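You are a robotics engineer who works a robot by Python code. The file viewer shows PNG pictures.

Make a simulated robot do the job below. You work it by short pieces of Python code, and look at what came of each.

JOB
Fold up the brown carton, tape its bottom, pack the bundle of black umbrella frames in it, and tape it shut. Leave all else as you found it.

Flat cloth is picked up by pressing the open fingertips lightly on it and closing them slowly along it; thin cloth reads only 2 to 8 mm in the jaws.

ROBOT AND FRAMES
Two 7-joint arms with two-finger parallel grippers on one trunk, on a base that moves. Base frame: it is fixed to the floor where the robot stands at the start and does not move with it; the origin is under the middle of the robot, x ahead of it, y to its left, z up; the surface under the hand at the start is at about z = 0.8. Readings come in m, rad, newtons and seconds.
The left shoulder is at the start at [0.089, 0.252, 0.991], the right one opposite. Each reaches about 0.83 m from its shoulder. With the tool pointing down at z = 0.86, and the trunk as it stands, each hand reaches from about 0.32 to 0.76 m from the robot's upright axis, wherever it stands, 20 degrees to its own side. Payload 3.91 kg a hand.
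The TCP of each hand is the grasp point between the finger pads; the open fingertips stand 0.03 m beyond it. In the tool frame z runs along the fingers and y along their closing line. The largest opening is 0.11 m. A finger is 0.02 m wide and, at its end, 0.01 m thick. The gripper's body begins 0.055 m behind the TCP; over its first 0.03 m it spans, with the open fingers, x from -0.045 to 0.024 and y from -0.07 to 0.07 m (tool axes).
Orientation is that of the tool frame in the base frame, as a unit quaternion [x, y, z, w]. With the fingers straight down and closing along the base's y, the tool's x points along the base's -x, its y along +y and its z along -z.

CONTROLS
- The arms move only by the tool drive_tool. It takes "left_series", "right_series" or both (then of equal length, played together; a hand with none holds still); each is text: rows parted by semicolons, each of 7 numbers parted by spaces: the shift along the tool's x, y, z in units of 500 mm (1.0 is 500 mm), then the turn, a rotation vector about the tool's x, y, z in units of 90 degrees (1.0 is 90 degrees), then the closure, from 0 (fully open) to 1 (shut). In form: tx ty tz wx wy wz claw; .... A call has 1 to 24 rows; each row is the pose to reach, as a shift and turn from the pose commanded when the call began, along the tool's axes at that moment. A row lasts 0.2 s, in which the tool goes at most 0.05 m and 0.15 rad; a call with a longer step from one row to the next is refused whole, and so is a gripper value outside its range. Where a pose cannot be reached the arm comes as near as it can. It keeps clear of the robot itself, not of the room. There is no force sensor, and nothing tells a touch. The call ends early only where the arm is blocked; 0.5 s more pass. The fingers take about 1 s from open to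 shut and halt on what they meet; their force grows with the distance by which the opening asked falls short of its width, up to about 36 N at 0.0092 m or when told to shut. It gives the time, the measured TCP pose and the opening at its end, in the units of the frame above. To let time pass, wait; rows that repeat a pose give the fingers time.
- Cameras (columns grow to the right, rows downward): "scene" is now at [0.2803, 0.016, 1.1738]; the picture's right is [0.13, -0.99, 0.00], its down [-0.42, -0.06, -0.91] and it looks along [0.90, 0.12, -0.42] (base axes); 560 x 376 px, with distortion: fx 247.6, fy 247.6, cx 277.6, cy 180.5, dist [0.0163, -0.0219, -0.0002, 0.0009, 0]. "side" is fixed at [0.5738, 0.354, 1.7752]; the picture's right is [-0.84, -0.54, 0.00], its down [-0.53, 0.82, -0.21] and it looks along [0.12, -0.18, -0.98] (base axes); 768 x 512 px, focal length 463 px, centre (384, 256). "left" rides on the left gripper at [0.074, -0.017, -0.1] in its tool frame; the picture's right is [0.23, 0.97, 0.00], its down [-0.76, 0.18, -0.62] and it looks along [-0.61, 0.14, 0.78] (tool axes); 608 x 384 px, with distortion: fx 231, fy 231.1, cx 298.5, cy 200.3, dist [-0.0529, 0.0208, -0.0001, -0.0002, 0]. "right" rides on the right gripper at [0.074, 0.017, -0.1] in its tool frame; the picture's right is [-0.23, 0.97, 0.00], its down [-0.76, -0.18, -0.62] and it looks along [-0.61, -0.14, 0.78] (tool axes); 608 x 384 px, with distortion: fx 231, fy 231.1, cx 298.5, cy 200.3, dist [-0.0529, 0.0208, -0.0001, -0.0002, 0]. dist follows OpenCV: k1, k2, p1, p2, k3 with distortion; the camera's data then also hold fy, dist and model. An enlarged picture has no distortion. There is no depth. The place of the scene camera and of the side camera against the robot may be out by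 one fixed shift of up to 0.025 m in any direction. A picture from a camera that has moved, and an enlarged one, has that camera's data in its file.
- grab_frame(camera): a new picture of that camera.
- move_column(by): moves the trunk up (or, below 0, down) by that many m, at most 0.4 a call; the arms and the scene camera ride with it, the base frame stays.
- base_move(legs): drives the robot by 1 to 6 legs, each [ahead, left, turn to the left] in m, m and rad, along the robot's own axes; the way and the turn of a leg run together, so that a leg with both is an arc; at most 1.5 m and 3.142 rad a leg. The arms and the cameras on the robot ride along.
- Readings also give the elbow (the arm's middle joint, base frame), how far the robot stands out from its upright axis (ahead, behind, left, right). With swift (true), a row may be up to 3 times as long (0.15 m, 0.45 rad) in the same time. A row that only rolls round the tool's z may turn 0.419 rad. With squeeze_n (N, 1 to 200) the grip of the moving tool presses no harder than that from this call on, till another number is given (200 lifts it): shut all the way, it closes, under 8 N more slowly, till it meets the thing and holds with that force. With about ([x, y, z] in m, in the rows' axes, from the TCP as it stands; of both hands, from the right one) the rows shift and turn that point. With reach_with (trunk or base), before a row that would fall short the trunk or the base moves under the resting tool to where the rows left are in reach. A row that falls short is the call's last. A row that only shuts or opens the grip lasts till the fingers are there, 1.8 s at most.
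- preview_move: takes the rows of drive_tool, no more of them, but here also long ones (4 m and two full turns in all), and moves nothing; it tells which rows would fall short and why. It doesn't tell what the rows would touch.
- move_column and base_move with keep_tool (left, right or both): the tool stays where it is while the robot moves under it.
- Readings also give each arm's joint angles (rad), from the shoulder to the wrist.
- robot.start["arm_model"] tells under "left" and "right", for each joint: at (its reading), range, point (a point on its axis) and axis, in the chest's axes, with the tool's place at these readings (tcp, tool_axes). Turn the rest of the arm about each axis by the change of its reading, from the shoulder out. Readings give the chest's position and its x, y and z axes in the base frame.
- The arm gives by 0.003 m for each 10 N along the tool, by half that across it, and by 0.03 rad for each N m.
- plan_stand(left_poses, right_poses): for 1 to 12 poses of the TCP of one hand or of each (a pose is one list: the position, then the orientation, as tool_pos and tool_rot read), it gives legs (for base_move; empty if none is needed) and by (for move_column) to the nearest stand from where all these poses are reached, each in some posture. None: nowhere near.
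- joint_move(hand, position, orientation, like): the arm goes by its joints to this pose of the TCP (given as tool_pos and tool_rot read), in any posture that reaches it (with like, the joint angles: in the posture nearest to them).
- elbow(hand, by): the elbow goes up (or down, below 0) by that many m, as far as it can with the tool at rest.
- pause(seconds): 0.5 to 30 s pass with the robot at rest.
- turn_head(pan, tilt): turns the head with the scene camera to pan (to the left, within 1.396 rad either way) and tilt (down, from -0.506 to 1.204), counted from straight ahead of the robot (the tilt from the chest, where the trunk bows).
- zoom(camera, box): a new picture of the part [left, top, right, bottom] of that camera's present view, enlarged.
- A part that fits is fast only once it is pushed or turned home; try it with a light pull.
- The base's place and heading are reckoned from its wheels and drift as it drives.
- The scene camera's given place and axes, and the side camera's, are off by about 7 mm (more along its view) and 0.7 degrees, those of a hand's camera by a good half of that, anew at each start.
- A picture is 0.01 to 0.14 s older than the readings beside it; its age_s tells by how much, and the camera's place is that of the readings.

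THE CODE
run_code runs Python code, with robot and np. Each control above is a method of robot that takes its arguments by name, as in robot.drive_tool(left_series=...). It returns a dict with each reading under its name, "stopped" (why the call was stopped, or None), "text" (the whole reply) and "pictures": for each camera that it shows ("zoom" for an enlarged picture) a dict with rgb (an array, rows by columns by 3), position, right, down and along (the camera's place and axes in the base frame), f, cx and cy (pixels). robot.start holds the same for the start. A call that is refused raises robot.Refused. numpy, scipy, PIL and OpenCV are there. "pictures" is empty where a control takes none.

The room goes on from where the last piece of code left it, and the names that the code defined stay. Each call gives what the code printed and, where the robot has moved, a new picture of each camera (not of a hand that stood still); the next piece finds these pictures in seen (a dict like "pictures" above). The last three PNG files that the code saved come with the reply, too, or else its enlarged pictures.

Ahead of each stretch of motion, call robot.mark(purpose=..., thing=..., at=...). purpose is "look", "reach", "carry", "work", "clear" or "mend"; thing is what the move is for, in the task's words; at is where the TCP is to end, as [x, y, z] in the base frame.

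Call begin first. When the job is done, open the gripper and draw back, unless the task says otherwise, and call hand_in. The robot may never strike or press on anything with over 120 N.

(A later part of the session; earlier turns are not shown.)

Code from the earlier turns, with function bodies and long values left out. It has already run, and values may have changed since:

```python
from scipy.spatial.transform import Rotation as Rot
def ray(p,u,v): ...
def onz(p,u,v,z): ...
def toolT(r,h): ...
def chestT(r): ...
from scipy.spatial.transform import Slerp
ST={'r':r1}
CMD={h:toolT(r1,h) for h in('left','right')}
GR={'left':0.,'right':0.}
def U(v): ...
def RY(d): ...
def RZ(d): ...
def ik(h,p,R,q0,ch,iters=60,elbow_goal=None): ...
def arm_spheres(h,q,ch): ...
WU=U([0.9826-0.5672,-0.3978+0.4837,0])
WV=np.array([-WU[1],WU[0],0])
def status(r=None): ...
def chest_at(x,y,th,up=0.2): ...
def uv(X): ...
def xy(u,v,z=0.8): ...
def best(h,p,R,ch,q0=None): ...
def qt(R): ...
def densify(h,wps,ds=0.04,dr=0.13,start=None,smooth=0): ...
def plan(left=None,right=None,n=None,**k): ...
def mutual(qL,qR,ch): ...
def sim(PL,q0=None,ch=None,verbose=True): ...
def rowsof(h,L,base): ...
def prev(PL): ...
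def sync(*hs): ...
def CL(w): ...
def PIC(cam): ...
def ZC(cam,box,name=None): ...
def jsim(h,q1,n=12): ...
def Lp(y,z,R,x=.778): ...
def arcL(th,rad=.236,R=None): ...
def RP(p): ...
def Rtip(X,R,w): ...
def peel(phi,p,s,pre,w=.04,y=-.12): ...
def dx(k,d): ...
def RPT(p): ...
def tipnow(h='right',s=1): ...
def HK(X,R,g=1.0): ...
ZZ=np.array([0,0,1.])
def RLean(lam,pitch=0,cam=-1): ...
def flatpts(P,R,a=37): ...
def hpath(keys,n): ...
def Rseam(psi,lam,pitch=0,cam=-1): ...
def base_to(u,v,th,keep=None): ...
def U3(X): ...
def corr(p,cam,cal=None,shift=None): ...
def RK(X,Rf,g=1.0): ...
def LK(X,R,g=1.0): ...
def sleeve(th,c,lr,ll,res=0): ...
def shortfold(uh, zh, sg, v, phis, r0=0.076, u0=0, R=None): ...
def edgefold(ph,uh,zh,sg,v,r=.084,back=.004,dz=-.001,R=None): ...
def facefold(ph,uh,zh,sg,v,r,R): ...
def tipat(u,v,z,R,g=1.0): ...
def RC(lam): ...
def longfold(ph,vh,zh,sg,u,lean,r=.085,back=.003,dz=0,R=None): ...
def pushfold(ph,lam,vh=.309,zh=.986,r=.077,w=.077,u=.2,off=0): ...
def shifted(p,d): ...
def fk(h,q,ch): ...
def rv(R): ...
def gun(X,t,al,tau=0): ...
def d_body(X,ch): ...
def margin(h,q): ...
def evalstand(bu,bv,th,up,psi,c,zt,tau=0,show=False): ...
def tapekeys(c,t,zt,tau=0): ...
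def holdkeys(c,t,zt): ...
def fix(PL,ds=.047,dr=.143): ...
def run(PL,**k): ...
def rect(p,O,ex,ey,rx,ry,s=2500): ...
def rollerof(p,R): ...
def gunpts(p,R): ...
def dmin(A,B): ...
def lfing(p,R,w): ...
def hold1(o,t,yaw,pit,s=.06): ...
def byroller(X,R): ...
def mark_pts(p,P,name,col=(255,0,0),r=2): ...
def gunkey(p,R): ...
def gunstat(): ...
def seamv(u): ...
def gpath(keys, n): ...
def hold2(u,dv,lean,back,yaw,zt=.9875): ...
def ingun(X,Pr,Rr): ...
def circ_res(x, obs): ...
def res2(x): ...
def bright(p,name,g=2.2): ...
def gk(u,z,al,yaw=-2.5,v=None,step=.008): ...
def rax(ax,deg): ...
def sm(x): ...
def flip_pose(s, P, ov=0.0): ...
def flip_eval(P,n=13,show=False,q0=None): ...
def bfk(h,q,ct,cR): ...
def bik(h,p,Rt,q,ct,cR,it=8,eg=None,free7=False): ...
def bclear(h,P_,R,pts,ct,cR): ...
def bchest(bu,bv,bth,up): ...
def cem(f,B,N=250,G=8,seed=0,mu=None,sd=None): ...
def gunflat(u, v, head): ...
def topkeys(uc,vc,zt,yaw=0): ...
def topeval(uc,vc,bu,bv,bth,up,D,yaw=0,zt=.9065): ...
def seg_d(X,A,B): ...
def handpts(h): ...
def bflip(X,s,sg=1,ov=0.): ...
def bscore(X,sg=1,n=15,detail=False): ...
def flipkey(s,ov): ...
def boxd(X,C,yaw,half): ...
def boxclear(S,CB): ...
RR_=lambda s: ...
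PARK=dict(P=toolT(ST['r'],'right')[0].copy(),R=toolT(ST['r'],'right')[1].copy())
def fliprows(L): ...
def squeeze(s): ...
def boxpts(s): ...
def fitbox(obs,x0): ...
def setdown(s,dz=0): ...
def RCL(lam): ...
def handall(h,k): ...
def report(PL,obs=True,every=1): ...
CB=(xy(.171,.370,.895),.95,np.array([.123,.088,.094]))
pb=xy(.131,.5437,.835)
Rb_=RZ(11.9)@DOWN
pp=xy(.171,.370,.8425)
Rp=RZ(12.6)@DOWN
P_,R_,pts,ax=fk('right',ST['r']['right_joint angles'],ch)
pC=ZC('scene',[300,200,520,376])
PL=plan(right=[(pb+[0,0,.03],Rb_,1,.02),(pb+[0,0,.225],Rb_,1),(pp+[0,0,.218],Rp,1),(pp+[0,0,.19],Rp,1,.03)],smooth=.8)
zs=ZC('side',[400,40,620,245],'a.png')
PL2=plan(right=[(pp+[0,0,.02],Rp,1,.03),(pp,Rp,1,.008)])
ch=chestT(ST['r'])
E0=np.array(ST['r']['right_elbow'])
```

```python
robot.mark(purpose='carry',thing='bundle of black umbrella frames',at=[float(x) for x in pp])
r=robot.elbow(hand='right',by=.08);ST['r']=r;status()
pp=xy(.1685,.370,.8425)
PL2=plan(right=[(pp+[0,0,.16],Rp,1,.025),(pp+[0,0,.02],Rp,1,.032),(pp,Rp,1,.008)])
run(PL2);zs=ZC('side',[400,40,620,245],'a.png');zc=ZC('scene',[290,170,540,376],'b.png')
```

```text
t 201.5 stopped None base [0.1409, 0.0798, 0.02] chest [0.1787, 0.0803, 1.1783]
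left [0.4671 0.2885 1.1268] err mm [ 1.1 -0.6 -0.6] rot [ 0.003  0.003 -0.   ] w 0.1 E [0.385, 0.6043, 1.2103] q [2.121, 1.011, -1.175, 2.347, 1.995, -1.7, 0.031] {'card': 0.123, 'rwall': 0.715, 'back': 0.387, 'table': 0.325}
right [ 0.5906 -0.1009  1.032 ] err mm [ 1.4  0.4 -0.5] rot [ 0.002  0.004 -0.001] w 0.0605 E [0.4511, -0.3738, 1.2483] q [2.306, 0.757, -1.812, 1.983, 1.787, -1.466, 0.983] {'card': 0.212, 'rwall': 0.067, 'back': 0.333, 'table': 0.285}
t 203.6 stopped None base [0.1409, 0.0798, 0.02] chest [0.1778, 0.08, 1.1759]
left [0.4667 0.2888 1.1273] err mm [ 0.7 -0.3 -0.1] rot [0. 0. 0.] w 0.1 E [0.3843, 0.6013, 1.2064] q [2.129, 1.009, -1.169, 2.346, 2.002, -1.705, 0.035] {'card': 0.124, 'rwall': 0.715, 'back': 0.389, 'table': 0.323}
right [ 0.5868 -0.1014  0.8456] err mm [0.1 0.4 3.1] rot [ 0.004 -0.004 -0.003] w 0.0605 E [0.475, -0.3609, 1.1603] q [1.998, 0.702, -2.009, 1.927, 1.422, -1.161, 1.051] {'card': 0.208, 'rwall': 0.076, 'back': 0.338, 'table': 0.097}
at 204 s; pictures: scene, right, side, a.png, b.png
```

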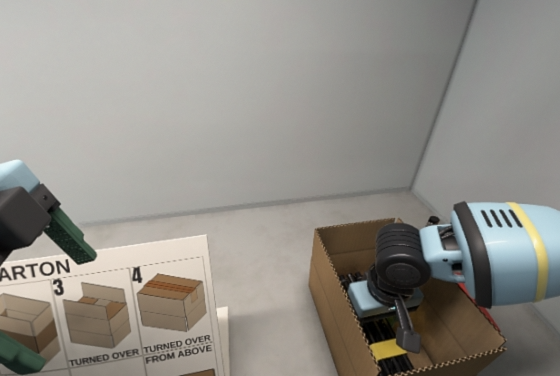

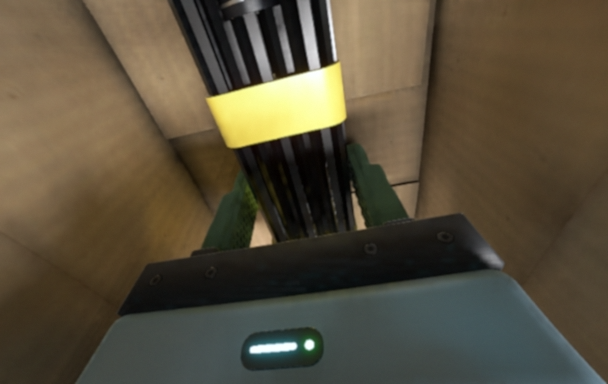

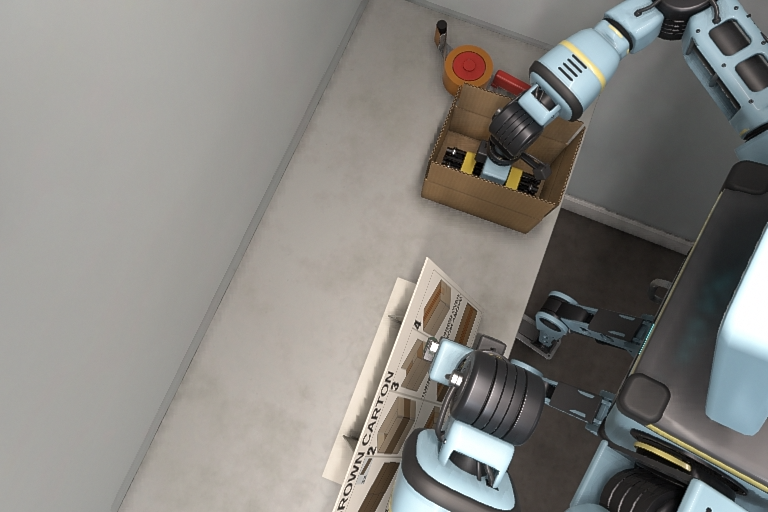

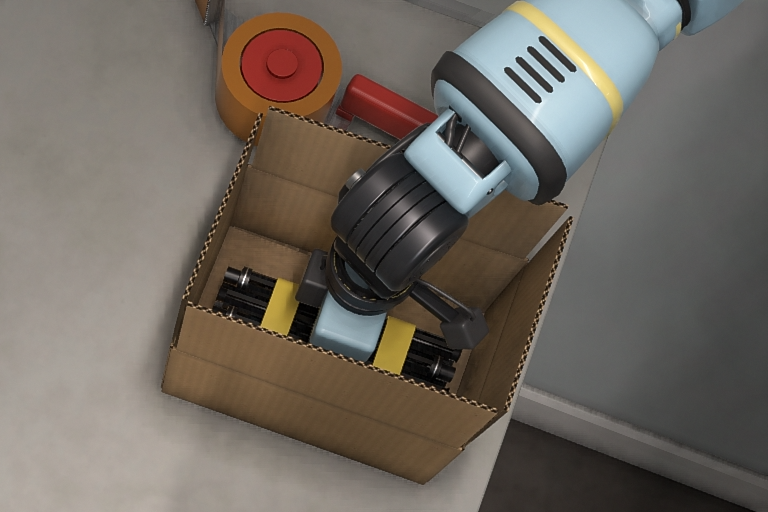

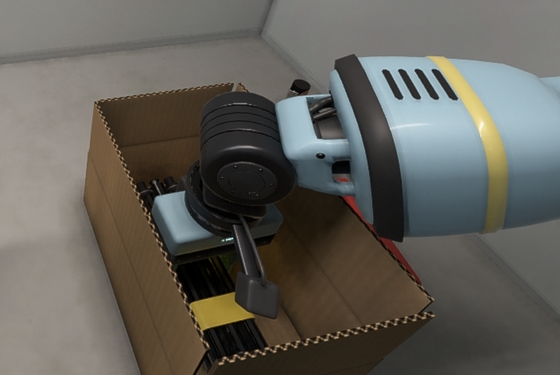

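```python
CF=dict(C=xy(.171,.370,0),R=RZ(11.7+.95),zs=.8995,zl=.9025)
def cf(a,b,z): return CF['C']+CF['R']@np.array([a,b,z])
def cR_(R): return CF['R']@RZ(-11.7)@R          # table-aligned orientation -> carton-aligned
def tipc(w): return np.array([[x,s*(w/2+y),.03] for x in(-.01,.01) for s in(-1,1) for y in(0,.01)])
def flapkey(name,ph,lat,r,R,w,sel=None,gap=0.):
    # name: far/near/left/right ; lat: position of TCP line along the hinge ; sel: mask of tip corners that do the pushing
    ex,ey=CF['R'][:,0],CF['R'][:,1];out,al,H={'far':(ex,ey,cf(.119,0,CF['zs'])),'near':(-ex,ey,cf(-.119,0,CF['zs'])),'left':(ey,ex,cf(0,.0855,CF['zl'])),'right':(-ey,ex,cf(0,-.0855,CF['zl']))}[name]
    f=np.radians(ph);rad=np.cos(f)*ZZ-np.sin(f)*out;n=np.cos(f)*out+np.sin(f)*ZZ;T=tipc(w)@R.T
    if sel is not None:T=T[sel]
    return (H+al*(lat-(.03*R[:,2])@al)+rad*(r-(T@rad).max())+n*(.0015+gap-(T@n).min()),R,CL(w) if w>0 else 1.)
RR15=cR_(RC(15));RL10=cR_(RCL(10));WL=.1
selN=(tipc(WL)@RL10.T)@CF['R'][:,0]<0
def shortL(ph,gap=0,R=RL10): return flapkey('near',ph,.034,.071,R,WL,selN,gap)
def shortR(ph,gap=0): return flapkey('far',ph,-.036,.073-.012*min(1,max(ph,0)/90),RR15,0,None,gap)
for ph in(0,45,90): print(U3(shortL(ph)[0]).round(3),U3(shortR(ph)[0]).round(3))
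P0=CMD['right'][0];G8=CL(.082)
Rw=[(P0+[0,0,.19],Rp,G8),(shortR(0,.012)[0]+[0,0,.05],RR15,1),shortR(0,.012)]
Lw=[(shortL(0,.012)[0]+[0,0,.075]+.16*WV,cR_(RCL(14)),CL(WL)),(shortL(0,.012)[0]+[0,0,.045],RL10,CL(WL)),shortL(0,.012)]
A=plan(right=Rw,start=(P0-[0,0,.001],Rp,G8),smooth=.8)['right'];B=plan(left=Lw,smooth=1.,ds=.036)['left'];print(len(A),len(B))
A=[(P0-[0,0,.001],Rp,G8)]+A;B=[(*CMD['left'],GR['left'])]*(len(A)-len(B))+B
PLa={'left':B,'right':A};sim(PLa);prev(PLa);report(PLa)
ss=np.linspace(0,1,13);PLf={'left':[shortL(94*s) for s in ss],'right':[shortR(min(94,141*s)) for s in ss]}
both={h:PLa[h][-6:]+PLf[h] for h in PLa};sim({h:PLa[h]+PLf[h] for h in PLa});prev(both);report(both)
```

```text
[0.1   0.408 0.998] [0.302 0.328 0.999]
[0.149 0.409 0.98 ] [0.257 0.328 0.977]
[0.172 0.409 0.932] [0.24  0.327 0.933]
19 12
sim left rows 20 ikerr 0.000 {'card': (0.07, 19), 'rwall': (0.346, 19), 'back': (0.327, 14), 'table': (0.249, 19)} q [ 2.03 -0.15 -1.56  1.62  1.55 -1.41  0.41] E [0.52 0.26 1.18]
sim right rows 20 ikerr 0.000 {'card': (0.206, 1), 'rwall': (0.065, 4), 'back': (0.204, 19), 'table': (0.094, 0)} q [ 2.05  0.61 -1.64  1.28  1.87 -1.44 -1.12] E [ 0.49 -0.33  1.19]
mutual 0.089
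every row is in reach
{('left', 'box'): (0.0, 19), ('left', 'card'): (0.052, 0), ('left', 'body'): (0.041, 11), ('right', 'box'): (-0.046, 0), ('right', 'armbox'): (0.002, 0)}
sim left rows 33 ikerr 0.000 {'card': (0.026, 32), 'rwall': (0.346, 19), 'back': (0.327, 14), 'table': (0.179, 32)} q [ 1.91 -0.1  -1.65  1.39  1.49 -1.32  0.14] E [0.52 0.27 1.14]
sim right rows 33 ikerr 0.000 {'card': (0.206, 1), 'rwall': (0.055, 27), 'back': (0.204, 19), 'table': (0.094, 0)} q [ 1.96  0.81 -1.71  1.65  1.77 -1.27 -0.98] E [ 0.45 -0.39  1.16]
mutual 0.009
every row is in reach
{('left', 'box'): (-0.002, 17), ('left', 'card'): (0.027, 18), ('left', 'body'): (0.056, 0), ('right', 'box'): (-0.002, 13), 'hands': (0.002, 14), 'arms': (0.009, 14)}
at 204 s; pictures: scene, side
```

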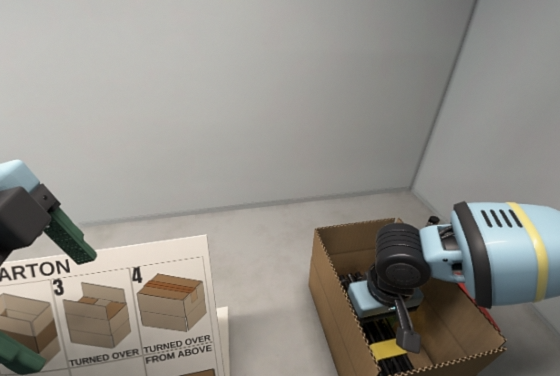

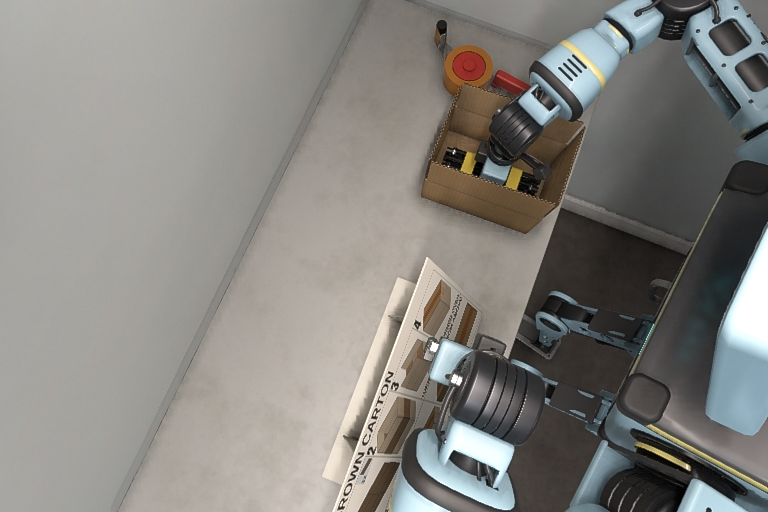

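```python
from scipy.spatial import cKDTree
def boxcloud(lo,hi,d=.006):
    g=[np.linspace(a,b,max(2,int(np.ceil((b-a)/d))+1)) for a,b in zip(lo,hi)];P=np.stack(np.meshgrid(*g,indexing='ij'),-1).reshape(-1,3)
    return P[(np.isclose(P,lo)|np.isclose(P,hi)).any(1)]
def sphcloud(c,r,n=260):
    i=np.arange(n)+.5;ph=np.arccos(1-2*i/n);th=np.pi*(1+5**.5)*i;return np.array(c)+r*np.stack([np.cos(th)*np.sin(ph),np.sin(th)*np.sin(ph),np.cos(ph)],1)
def handcloud(h,w):
    s=-1 if h=='left' else 1;an=np.linspace(0,2*np.pi,36,endpoint=False)
    L=[boxcloud([-.025,-.068,-.112],[.025,.068,-.055]),boxcloud([-.047,-.022,-.13],[-.025,.022,-.075]),np.array([[.04*np.cos(a),.04*np.sin(a),z] for a in an for z in np.linspace(-.15,-.115,6)]),
       sphcloud((0,0,-.19),.056,500),sphcloud((.08,.018*s,-.107),.026,120),np.array([np.array([.036,.008*s,-.135])*(1-t)+np.array([.085,.018*s,-.118])*t+[0,0,dz] for t in np.linspace(0,1,9) for dz in(-.012,.008)])]
    for sd in(-1,1):
        a,b=sorted([sd*w/2,sd*(w/2+.01)]);L.append(boxcloud([-.01,a,.01],[.01,b,.03],.005));a,b=sorted([sd*w/2,sd*(w/2+.016)]);L.append(boxcloud([-.011,a,-.055],[.011,b,.01]))
    return np.concatenate(L)
def HC_(h,k): return k[0]+handcloud(h,max(0,.11*(1-k[2])))@k[1].T
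def cd(A,B): return float(cKDTree(A).query(B)[0].min())
Pr,Rr=toolT(ST['r'],'right');cl=HC_('right',(Pr,Rr,CL(.06)))
z1=ZC('side',[460,80,570,200]);z2=ZC('scene',[340,210,470,360]);mark_pts(z1,cl[::3],'a.png',r=0);mark_pts(z2,cl[::3],'b.png',r=0)
def flapcloud(name,ph):
    ex,ey=CF['R'][:,0],CF['R'][:,1];out,al,H,hl={'far':(ex,ey,cf(.119,0,CF['zs']),.081),'near':(-ex,ey,cf(-.119,0,CF['zs']),.081),'left':(ey,ex,cf(0,.0855,CF['zl']),.116),'right':(-ey,ex,cf(0,-.0855,CF['zl']),.116)}[name]
    f=np.radians(ph);rad=np.cos(f)*ZZ-np.sin(f)*out
    return np.array([H+a*al+r*rad for a in np.arange(-hl,hl+.001,.004) for r in np.linspace(0,.086,22)])
FL_,FR_=flapcloud('left',0),flapcloud('right',0)
for s,l,r in zip(ss,PLf['left'],PLf['right']):
    A_,B_=HC_('left',l),HC_('right',r);print(round(s,2),'hands %.3f L-leftflap %.3f R-rightflap %.3f L-farflap %.3f'%(cd(A_,B_),cd(A_,FL_),cd(B_,FR_),cd(A_,flapcloud('far',min(94,141*s)))))
```

```text
0.0 hands 0.087 L-leftflap 0.036 R-rightflap 0.032 L-farflap 0.124
0.08 hands 0.072 L-leftflap 0.036 R-rightflap 0.031 L-farflap 0.097
0.17 hands 0.062 L-leftflap 0.036 R-rightflap 0.030 L-farflap 0.071
0.25 hands 0.059 L-leftflap 0.035 R-rightflap 0.028 L-farflap 0.048
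0.33 hands 0.052 L-leftflap 0.035 R-rightflap 0.026 L-farflap 0.031
0.42 hands 0.044 L-leftflap 0.034 R-rightflap 0.023 L-farflap 0.016
0.5 hands 0.042 L-leftflap 0.033 R-rightflap 0.012 L-farflap 0.019
0.58 hands 0.042 L-leftflap 0.032 R-rightflap 0.004 L-farflap 0.030
0.67 hands 0.043 L-leftflap 0.028 R-rightflap 0.001 L-farflap 0.038
0.75 hands 0.040 L-leftflap 0.021 R-rightflap 0.001 L-farflap 0.029
0.83 hands 0.036 L-leftflap 0.014 R-rightflap 0.001 L-farflap 0.020
0.92 hands 0.033 L-leftflap 0.012 R-rightflap 0.001 L-farflap 0.010
1.0 hands 0.033 L-leftflap 0.010 R-rightflap 0.001 L-farflap 0.002
at 204 s; pictures: a.png, b.png
```

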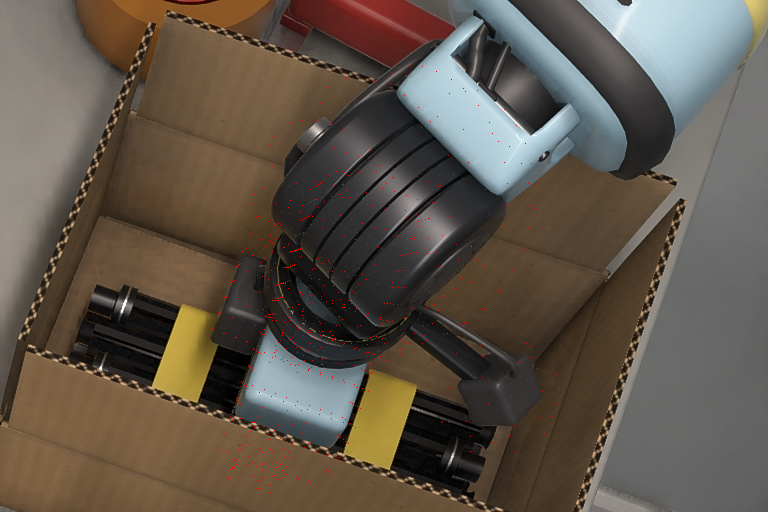

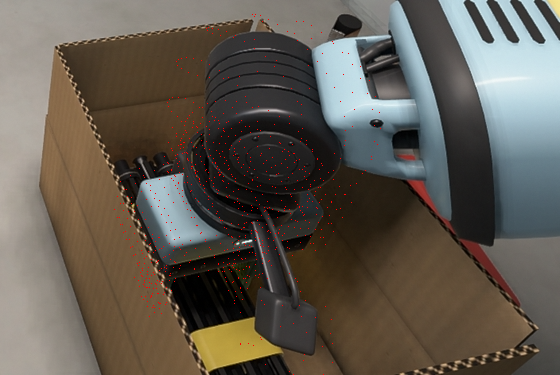

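```python
RR15=cR_(RC(11))
def shortR(ph,gap=0): return flapkey('far',ph,-.031,.073-.014*min(1,max(ph,0)/90),RR15,0,None,gap)
Rw=[(P0+[0,0,.19],Rp,G8),(shortR(0,.012)[0]+[0,0,.05],RR15,1),shortR(0,.012)]
A=plan(right=Rw,start=(P0-[0,0,.0015],Rp,G8),smooth=.8)['right'];A=[(P0-[0,0,.0015],Rp,G8)]+A
B=plan(left=Lw,smooth=1.,ds=.036)['left'];B=[(*CMD['left'],GR['left'])]*(len(A)-len(B))+B
PLa={'left':B,'right':A};PLf={'left':[shortL(94*s) for s in ss],'right':[shortR(min(94,141*s)) for s in ss]}
ALLF=np.concatenate([flapcloud(n,0) for n in('left','right','near','far')])
m=np.array([[cd(HC_('left',l),HC_('right',r)),cd(HC_('left',l),ALLF),cd(HC_('right',r),ALLF)] for l,r in zip(B,A)]);print(m.min(0),m[:,2].round(3))
print('end',cd(HC_('left',PLf['left'][-1]),HC_('right',PLf['right'][-1])),cd(HC_('right',PLf['right'][-1]),FR_))
assert m.min()>.006
robot.mark(purpose='reach',thing='short top flaps of the carton',at=[float(x) for x in A[-1][0]])
run(PLa)
zl=ZC('left',[100,0,500,260]);zr=ZC('right',[100,0,500,260]);zs=ZC('side',[400,40,620,245])
fp=[cf(a*.119,b*.081,z) for a in(-1,1) for b in(-1,1) for z in(CF['zs'],CF['zs']+.085)]+[cf(a*.116,b*.0855,z) for a in(-1,1) for b in(-1,1) for z in(CF['zl'],CF['zl']+.085)]
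mark_pts(zl,fp,'a.png');mark_pts(zr,fp,'b.png');mark_pts(zs,fp,'c.png')
```

```text
[0.1006 0.0135 0.008 ] [0.011 0.011 0.017 0.028 0.028 0.034 0.037 0.038 0.04  0.041 0.042 0.034
 0.03  0.028 0.028 0.029 0.031 0.032 0.021 0.008]
end 0.02640574796238711 0.011662069358335619
t 208.8 stopped None base [0.1409, 0.0798, 0.02] chest [0.1789, 0.079, 1.1751]
left [ 0.4996 -0.083   0.9978] err mm [-0.5 -1.9 -0.5] rot [-0.002 -0.001  0.001] w 0.1 E [0.5176, 0.2559, 1.1809] q [2.025, -0.15, -1.555, 1.614, 1.543, -1.417, 0.41] {'card': 0.067, 'rwall': 0.343, 'back': 0.354, 'table': 0.248}
right [ 0.7368 -0.1054  1.0003] err mm [0.5 0.6 0.3] rot [ 0.    -0.     0.003] w 0.0001 E [0.4966, -0.3263, 1.1928] q [2.077, 0.578, -1.665, 1.304, 1.824, -1.454, -1.07] {'card': 0.273, 'rwall': 0.107, 'back': 0.203, 'table': 0.252}
at 209 s; pictures: scene, right, left, side, a.png, b.png, c.png
```

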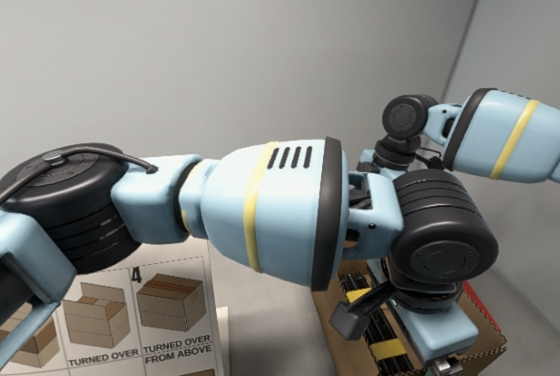

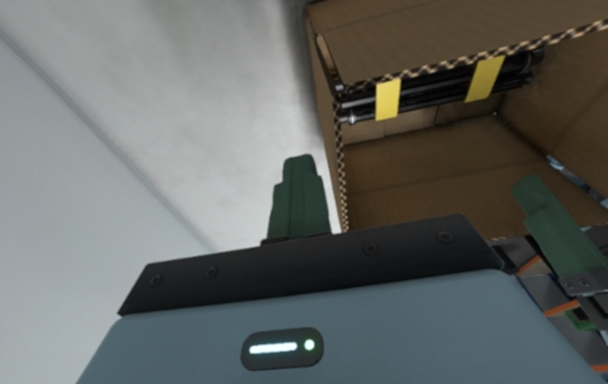

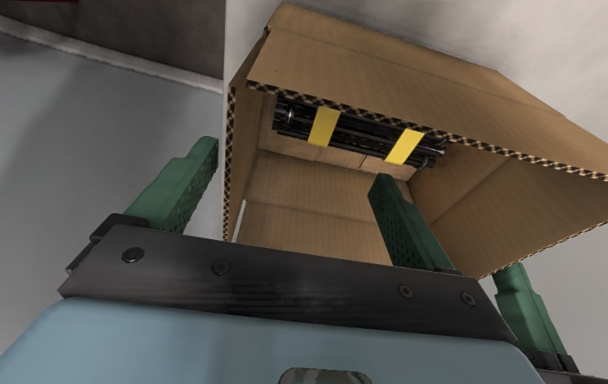

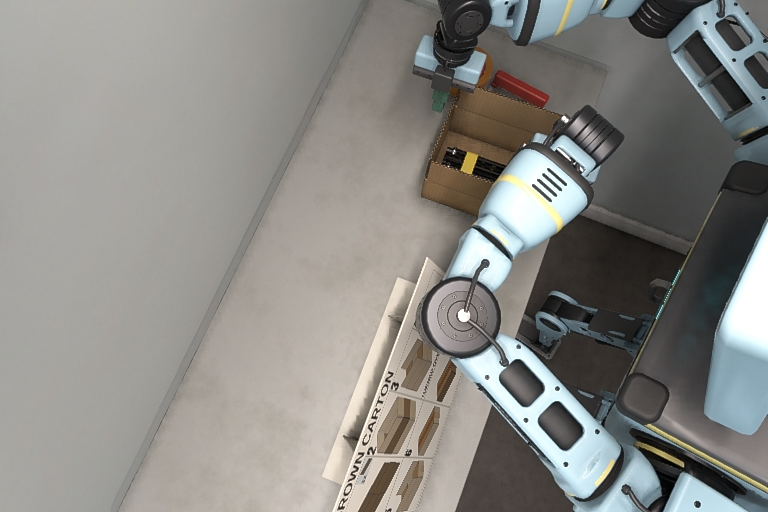

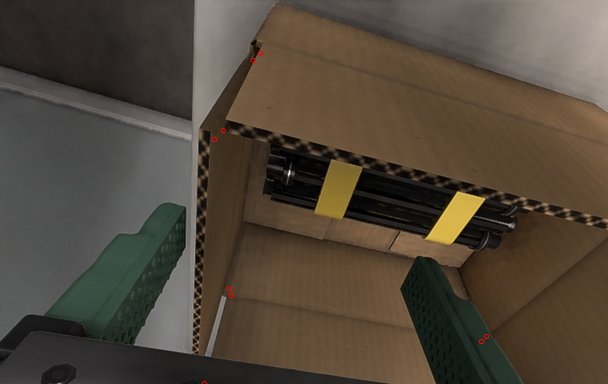

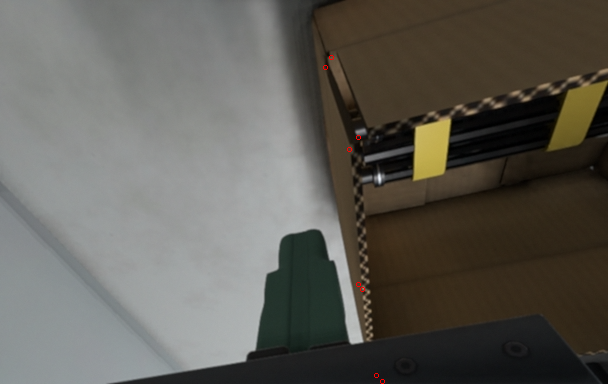

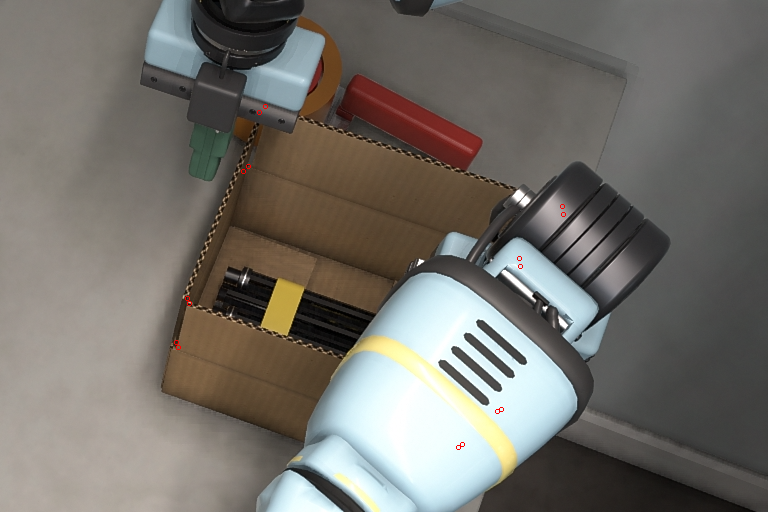

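```python
PLf={'left':[shortL(0,.002)]+[shortL(94*s) for s in ss[1:]],'right':[shortR(0,.002)]+[shortR(min(94,141*s)) for s in ss[1:]]}
robot.mark(purpose='work',thing='short top flaps of the carton',at=[float(x) for x in PLf['left'][-1][0]])
run(PLf)
zl=ZC('left',[100,0,500,260],'a.png');zr=ZC('right',[100,0,500,260],'b.png');zc=ZC('scene',[290,200,540,376],'c.png')
```

```text
t 211.9 stopped None base [0.1409, 0.0798, 0.02] chest [0.1774, 0.0811, 1.1751]
left [ 0.5815 -0.0629  0.9295] err mm [-1.  -0.3  1.5] rot [-0.001  0.006 -0.001] w 0.1002 E [0.519, 0.2694, 1.1396] q [1.904, -0.106, -1.632, 1.391, 1.485, -1.332, 0.14] {'card': 0.026, 'rwall': 0.348, 'back': 0.346, 'table': 0.18}
right [ 0.6649 -0.1204  0.9297] err mm [-0.6  1.4  0.1] rot [ 0.005 -0.001  0.   ] w 0.0001 E [0.4641, -0.3772, 1.1614] q [1.986, 0.77, -1.723, 1.663, 1.714, -1.299, -0.915] {'card': 0.253, 'rwall': 0.063, 'back': 0.278, 'table': 0.181}
at 212 s; pictures: scene, right, left, side, a.png, b.png, c.png
```

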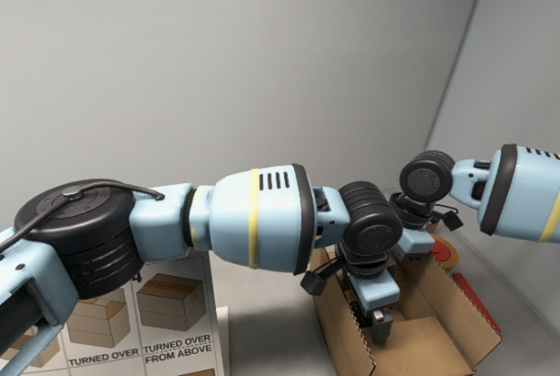

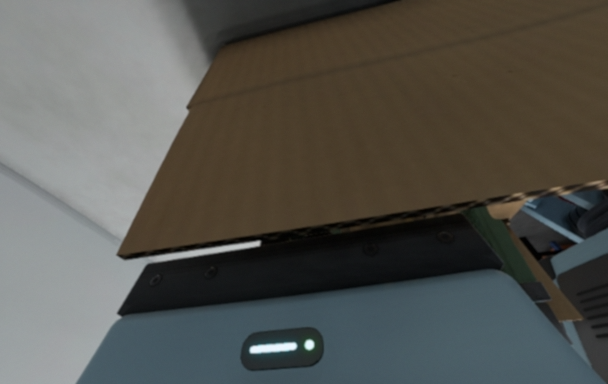

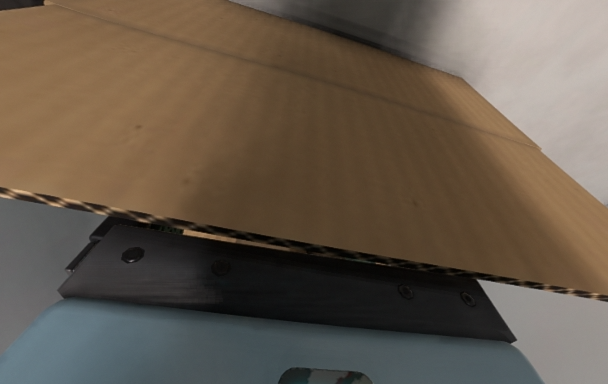

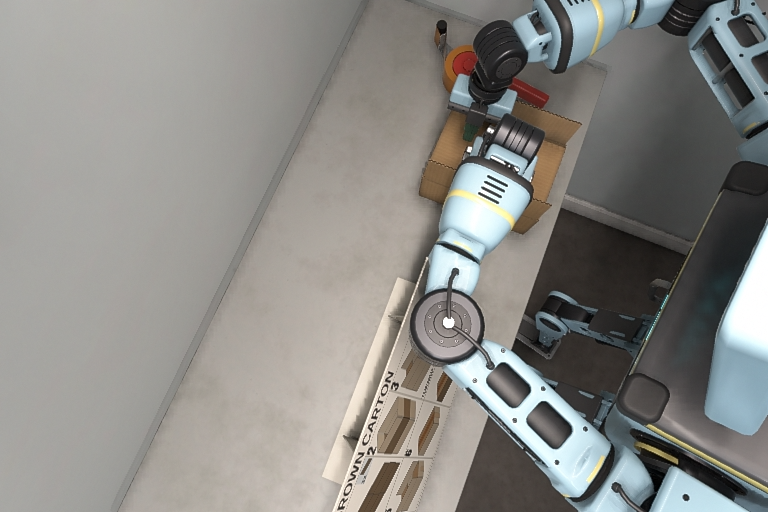

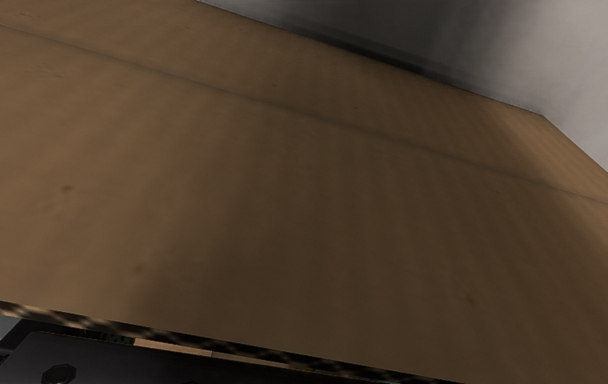

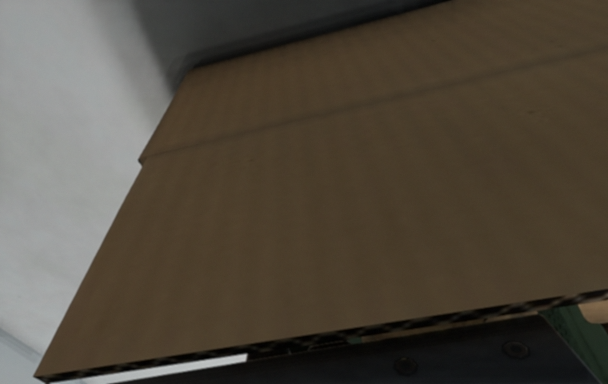

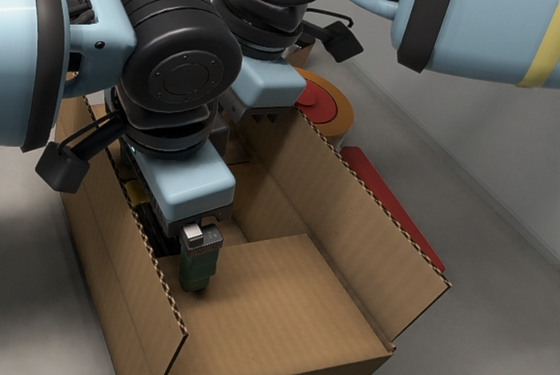

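```python
zk2=ZC('side',[410,70,600,245],'a.png');pR=PIC('right');pL=PIC('left')
print(U3(onz(pR,188,108,.9025)),U3(onz(pR,118,255,.9875)),U3(onz(pR,222,45,.8015)),U3(onz(pL,541,150,.9025)),U3(onz(pL,462,78,.8015)),U3(onz(pL,46,5,.9025)))
```

```text
[0.2898 0.2821 0.9025] [0.2855 0.2817 0.9875] [0.2895 0.2804 0.8015] [0.3005 0.4568 0.9025] [0.2976 0.4583 0.8015] [0.0537 0.4577 0.9025]
at 212 s; pictures: a.png
```

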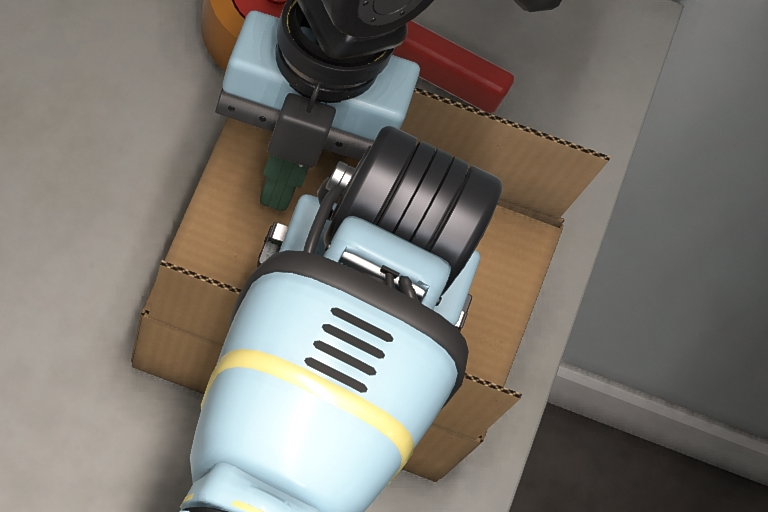

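```python
for nm,px,z in[('bot FL',(132,364),.8015),('bot NL',(437,481),.8015),('L far tip',(162,263),.988),('L near tip',(521,395),.988),('R near tip',(608,157),.988),('hinge FL',(143,313),.9025),('hinge NL',(484,439),.9025),('hinge NR',(564,222),.9025)]: print(nm,U3(onz(zk2,*px,z)))
CF['C']=xy(.1745,.3712,0);CF['R']=RZ(11.7+.2)
RR28=cR_(RC(28));WR=.06
def longR(ph,gap=0): return flapkey('right',ph,.035,.073,RR28,WR,None,gap)
P0,R0=CMD['right']
Rw=[(P0+[0,0,.095]+.004*WV,R0,1),(longR(0,.012)[0]+[0,0,.04],RR28,CL(WR)),longR(0,.006)]
A=plan(right=Rw,smooth=.6)['right'];F=[longR(p) for p in np.linspace(0,93,11)]
PL={'right':A+F};sim(PL);prev(PL)
Lc=HC_('left',(*CMD['left'],GR['left']));FR_=flapcloud('right',0);GS=np.array([x for x,r in gunpts(PARK['P'],PARK['R'])])
print('approach',[(round(cd(HC_('right',k),Lc),3),round(cd(HC_('right',k),FR_),3)) for k in A])
print('fold',[(round(cd(HC_('right',k),Lc),3),round(cd(Lc,flapcloud('right',p)),3),round(cd(HC_('right',k),GS),3)) for k,p in zip(F,np.linspace(0,90,11))])
print(U3(F[-1][0]))
```

```text
bot FL [0.2974 0.4567 0.8015]
bot NL [0.0555 0.4579 0.8015]
L far tip [0.2915 0.4569 0.988 ]
L near tip [0.0596 0.4562 0.988 ]
R near tip [0.0561 0.285  0.988 ]
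hinge FL [0.2969 0.4569 0.9025]
hinge NL [0.0541 0.4558 0.9025]
hinge NR [0.0508 0.2858 0.9025]
sim right rows 17 ikerr 0.000 {'card': (0.255, 0), 'rwall': (0.015, 5), 'back': (0.277, 0), 'table': (0.164, 16)} q [ 1.89  0.93 -1.65  1.74  1.92 -1.17 -1.07] E [ 0.42 -0.42  1.14]
mutual -0.012
every row is in reach
approach [(0.029, 0.032), (0.035, 0.042), (0.047, 0.032), (0.073, 0.012), (0.098, 0.019), (0.104, 0.008)]
fold [(0.098, 0.093, 0.133), (0.087, 0.08, 0.138), (0.078, 0.068, 0.143), (0.07, 0.06, 0.147), (0.063, 0.055, 0.15), (0.059, 0.052, 0.151), (0.055, 0.046, 0.152), (0.048, 0.037, 0.148), (0.043, 0.03, 0.142), (0.038, 0.025, 0.134), (0.035, 0.022, 0.127)]
[0.2096 0.3364 0.9323]
at 212 s; pictures: scene, side
```

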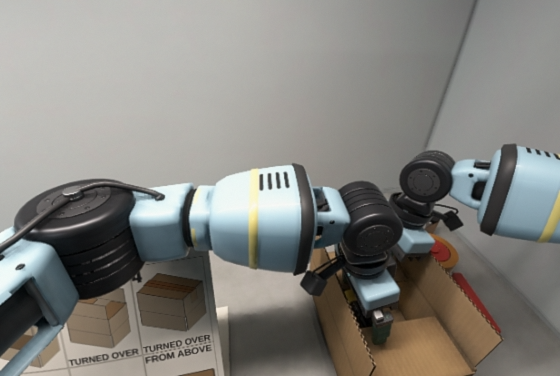

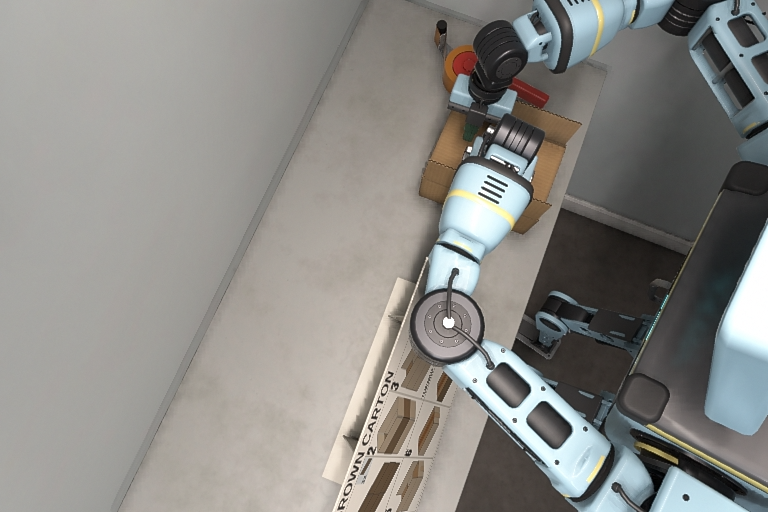

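```python
CF['C']=xy(.1745,.3708,0);CF['R']=RZ(11.7-.3)
def longR(ph,gap=0): return flapkey('right',ph,.035,.073,cR_(RC(14+13*min(1,ph/80))),WR,None,gap)
Rw=[(P0+[0,0,.1]+.004*WV,R0,1),(longR(0,.012)[0]+[0,0,.045],longR(0)[1],CL(WR)),longR(0,.006)]
A=plan(right=Rw,smooth=.5)['right'];F=[longR(p) for p in np.linspace(0,91,11)];F[-1]=dx(F[-1],[0,0,-.001])
PL={'right':A+F};sim(PL);prev(PL);FR_=flapcloud('right',0)
m1=np.array([(cd(HC_('right',k),Lc),cd(HC_('right',k),FR_)) for k in A]);m2=[cd(HC_('right',k),Lc) for k in F];print(m1.min(0),min(m2));assert m1.min()>.005 and min(m2)>.02
robot.mark(purpose='work',thing='right long top flap of the carton',at=[float(x) for x in F[-1][0]])
run(PL)
zr=ZC('right',[100,0,500,260],'b.png');zc=ZC('scene',[290,200,540,376],'c.png');zk2=ZC('side',[410,70,600,245],'a.png')
```

```text
sim right rows 17 ikerr 0.000 {'card': (0.255, 0), 'rwall': (0.023, 5), 'back': (0.277, 0), 'table': (0.167, 16)} q [ 1.9   0.93 -1.65  1.75  1.9  -1.17 -1.05] E [ 0.42 -0.42  1.15]
mutual -0.012
every row is in reach
[0.0291 0.0076] 0.034092499633124364
t 215.7 stopped None base [0.1409, 0.0798, 0.02] chest [0.1791, 0.081, 1.1745]
left [ 0.5828 -0.0626  0.9294] err mm [0.3 0.  1.4] rot [-0.001  0.004 -0.   ] w 0.1003 E [0.52, 0.2709, 1.1381] q [1.909, -0.105, -1.632, 1.395, 1.48, -1.333, 0.143] {'card': 0.025, 'rwall': 0.347, 'back': 0.345, 'table': 0.181}
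right [ 0.6329 -0.1293  0.9378] err mm [-0.7 -2.2  4.5] rot [ 0.003  0.001 -0.003] w 0.0599 E [0.4239, -0.4183, 1.1449] q [1.927, 0.937, -1.67, 1.752, 1.92, -1.168, -1.044] {'card': 0.292, 'rwall': 0.031, 'back': 0.309, 'table': 0.171}
at 216 s; pictures: scene, right, side, b.png, c.png, a.png
```

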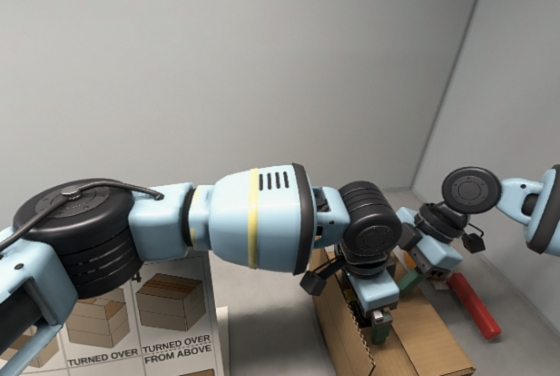

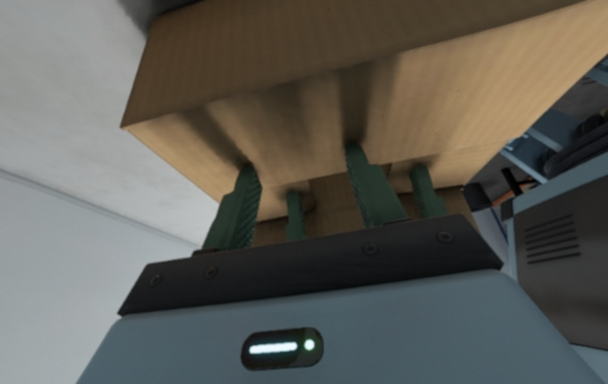

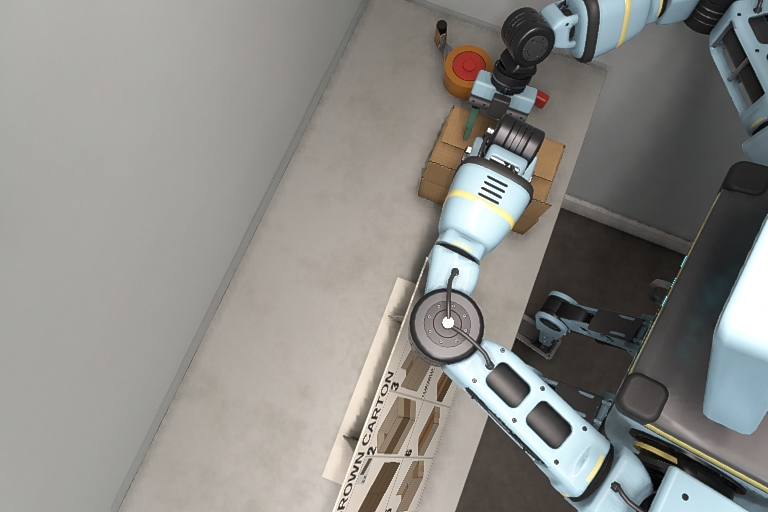

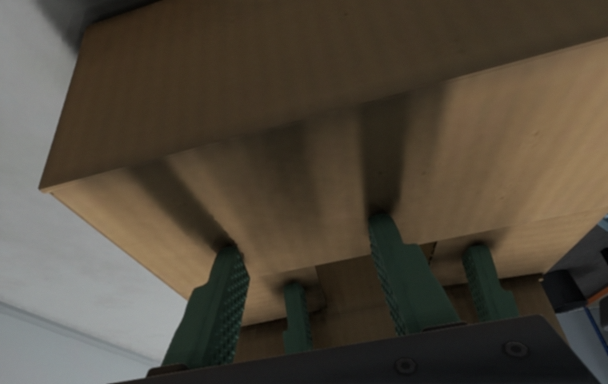

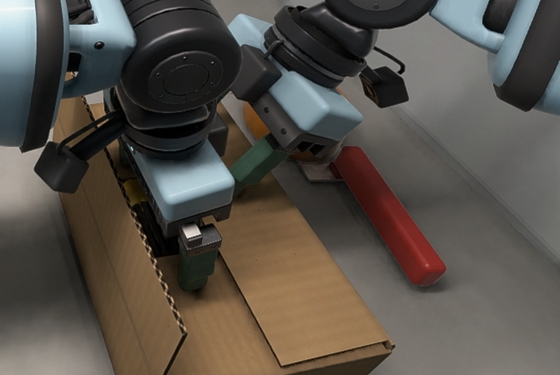

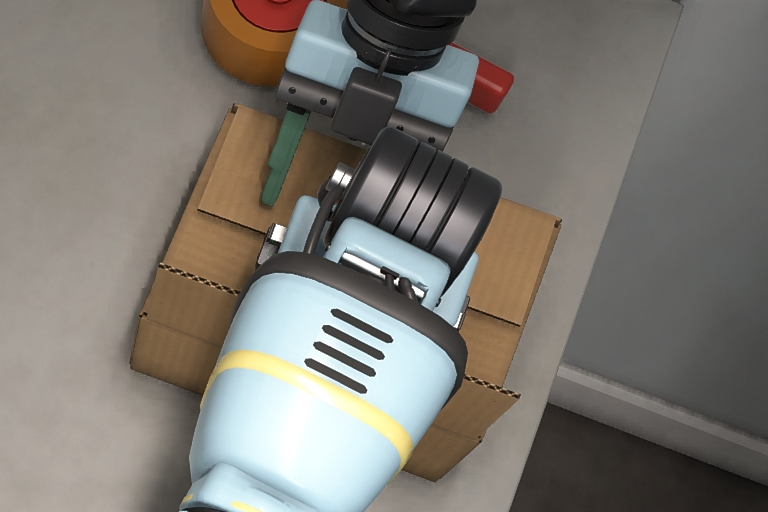

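```python
CF['C']=xy(.1755,.3714,0);CF['R']=RZ(11.7-.2);CF['zl']=.9045;tt=-CF['R'][:,0]
_,R1=hold1(cf(0,0,.9065),tt,38,26);W1=.055
selL=(tipc(W1)[:,1]*(R1[:,1]@CF['R'][:,1]))>0
def longL(ph,gap=0): return flapkey('left',ph,-.062,.069,R1,W1,selL,gap)
L0,RL0=CMD['left'];sll=Slerp([0,1],Rot.from_matrix([RL0,R1]))
Lw=[(L0+[0,0,.1]-.006*WV,RL0,CL(.09)),(longL(0,.012)[0]+[0,0,.05],R1,CL(W1)),longL(0,.006)]
A=plan(left=Lw,smooth=.5)['left'];F=[longL(p) for p in np.linspace(0,90,11)];F.append(dx(F[-1],[0,0,-.0045]))
PL={'left':A+F};q=sim(PL);prev(PL)
Rc_=HC_('right',(*CMD['right'],GR['right']));FL_=flapcloud('left',0)
print('approach',[(round(cd(HC_('left',k),Rc_),3),round(cd(HC_('left',k),FL_),3)) for k in A])
print('fold',[(round(cd(HC_('left',k),Rc_),3),round(cd(Rc_,flapcloud('left',p)),3)) for k,p in zip(F,np.linspace(0,90,11))])
print(U3(F[-1][0]+.03*R1[:,2]));report(PL)
```

```text
sim left rows 23 ikerr 0.000 {'card': (0.045, 0), 'rwall': (0.325, 21), 'back': (0.338, 6), 'table': (0.169, 22)} q [ 1.98 -0.24 -1.75  1.65  1.09 -1.35  1.52] E [0.51 0.23 1.16]
mutual 0.009
every row is in reach
approach [(0.04, 0.031), (0.052, 0.042), (0.054, 0.042), (0.062, 0.03), (0.067, 0.021), (0.073, 0.017), (0.079, 0.018), (0.086, 0.023), (0.094, 0.029), (0.096, 0.023), (0.093, 0.008)]
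fold [(0.088, 0.098), (0.08, 0.096), (0.072, 0.092), (0.067, 0.084), (0.064, 0.07), (0.061, 0.057), (0.061, 0.045), (0.055, 0.033), (0.05, 0.024), (0.047, 0.015), (0.044, 0.014)]
[0.1135 0.372  0.9059]
{('left', 'box'): (-0.002, 20), ('left', 'card'): (0.045, 0), ('left', 'body'): (0.036, 9), 'hands': (0.009, 0), 'arms': (0.009, 0)}
at 216 s; pictures: scene, side
```

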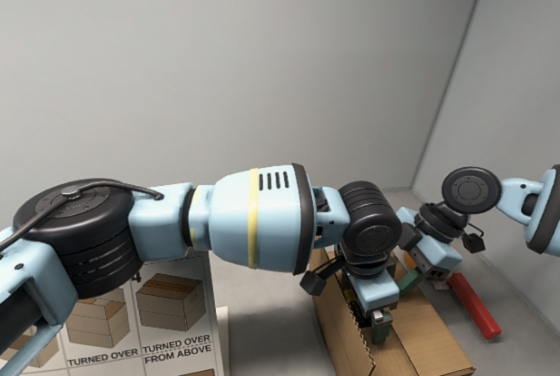

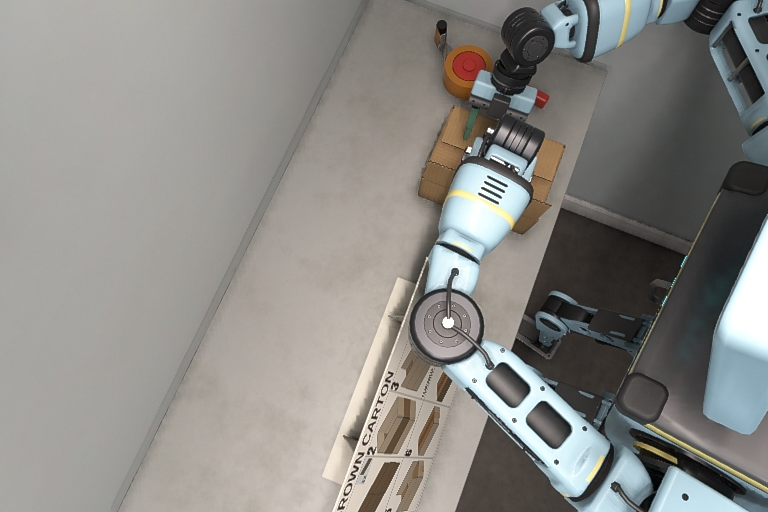

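```python
robot.mark(purpose='work',thing='left long top flap of the carton',at=[float(x) for x in F[-1][0]])
run(PL)
zl=ZC('left',[100,0,500,260],'b.png');zr=ZC('right',[100,0,500,260],'c.png');zk2=ZC('side',[410,70,600,245],'a.png')
```

```text
t 220.6 stopped None base [0.1409, 0.0798, 0.02] chest [0.1779, 0.08, 1.173]
left [ 0.5198 -0.1043  0.9351] err mm [-0.9  0.9  2.3] rot [ 0.008 -0.004  0.005] w 0.0555 E [0.5102, 0.2288, 1.1625] q [1.99, -0.244, -1.744, 1.656, 1.098, -1.361, 1.515] {'card': 0.057, 'rwall': 0.325, 'back': 0.368, 'table': 0.172}
right [ 0.6329 -0.1288  0.9356] err mm [-0.7 -1.7  2.3] rot [ 0.002 -0.    -0.004] w 0.0599 E [0.4239, -0.4183, 1.1449] q [1.929, 0.937, -1.669, 1.752, 1.918, -1.168, -1.042] {'card': 0.292, 'rwall': 0.03, 'back': 0.31, 'table': 0.17}
at 221 s; pictures: scene, left, side, b.png, c.png, a.png
```

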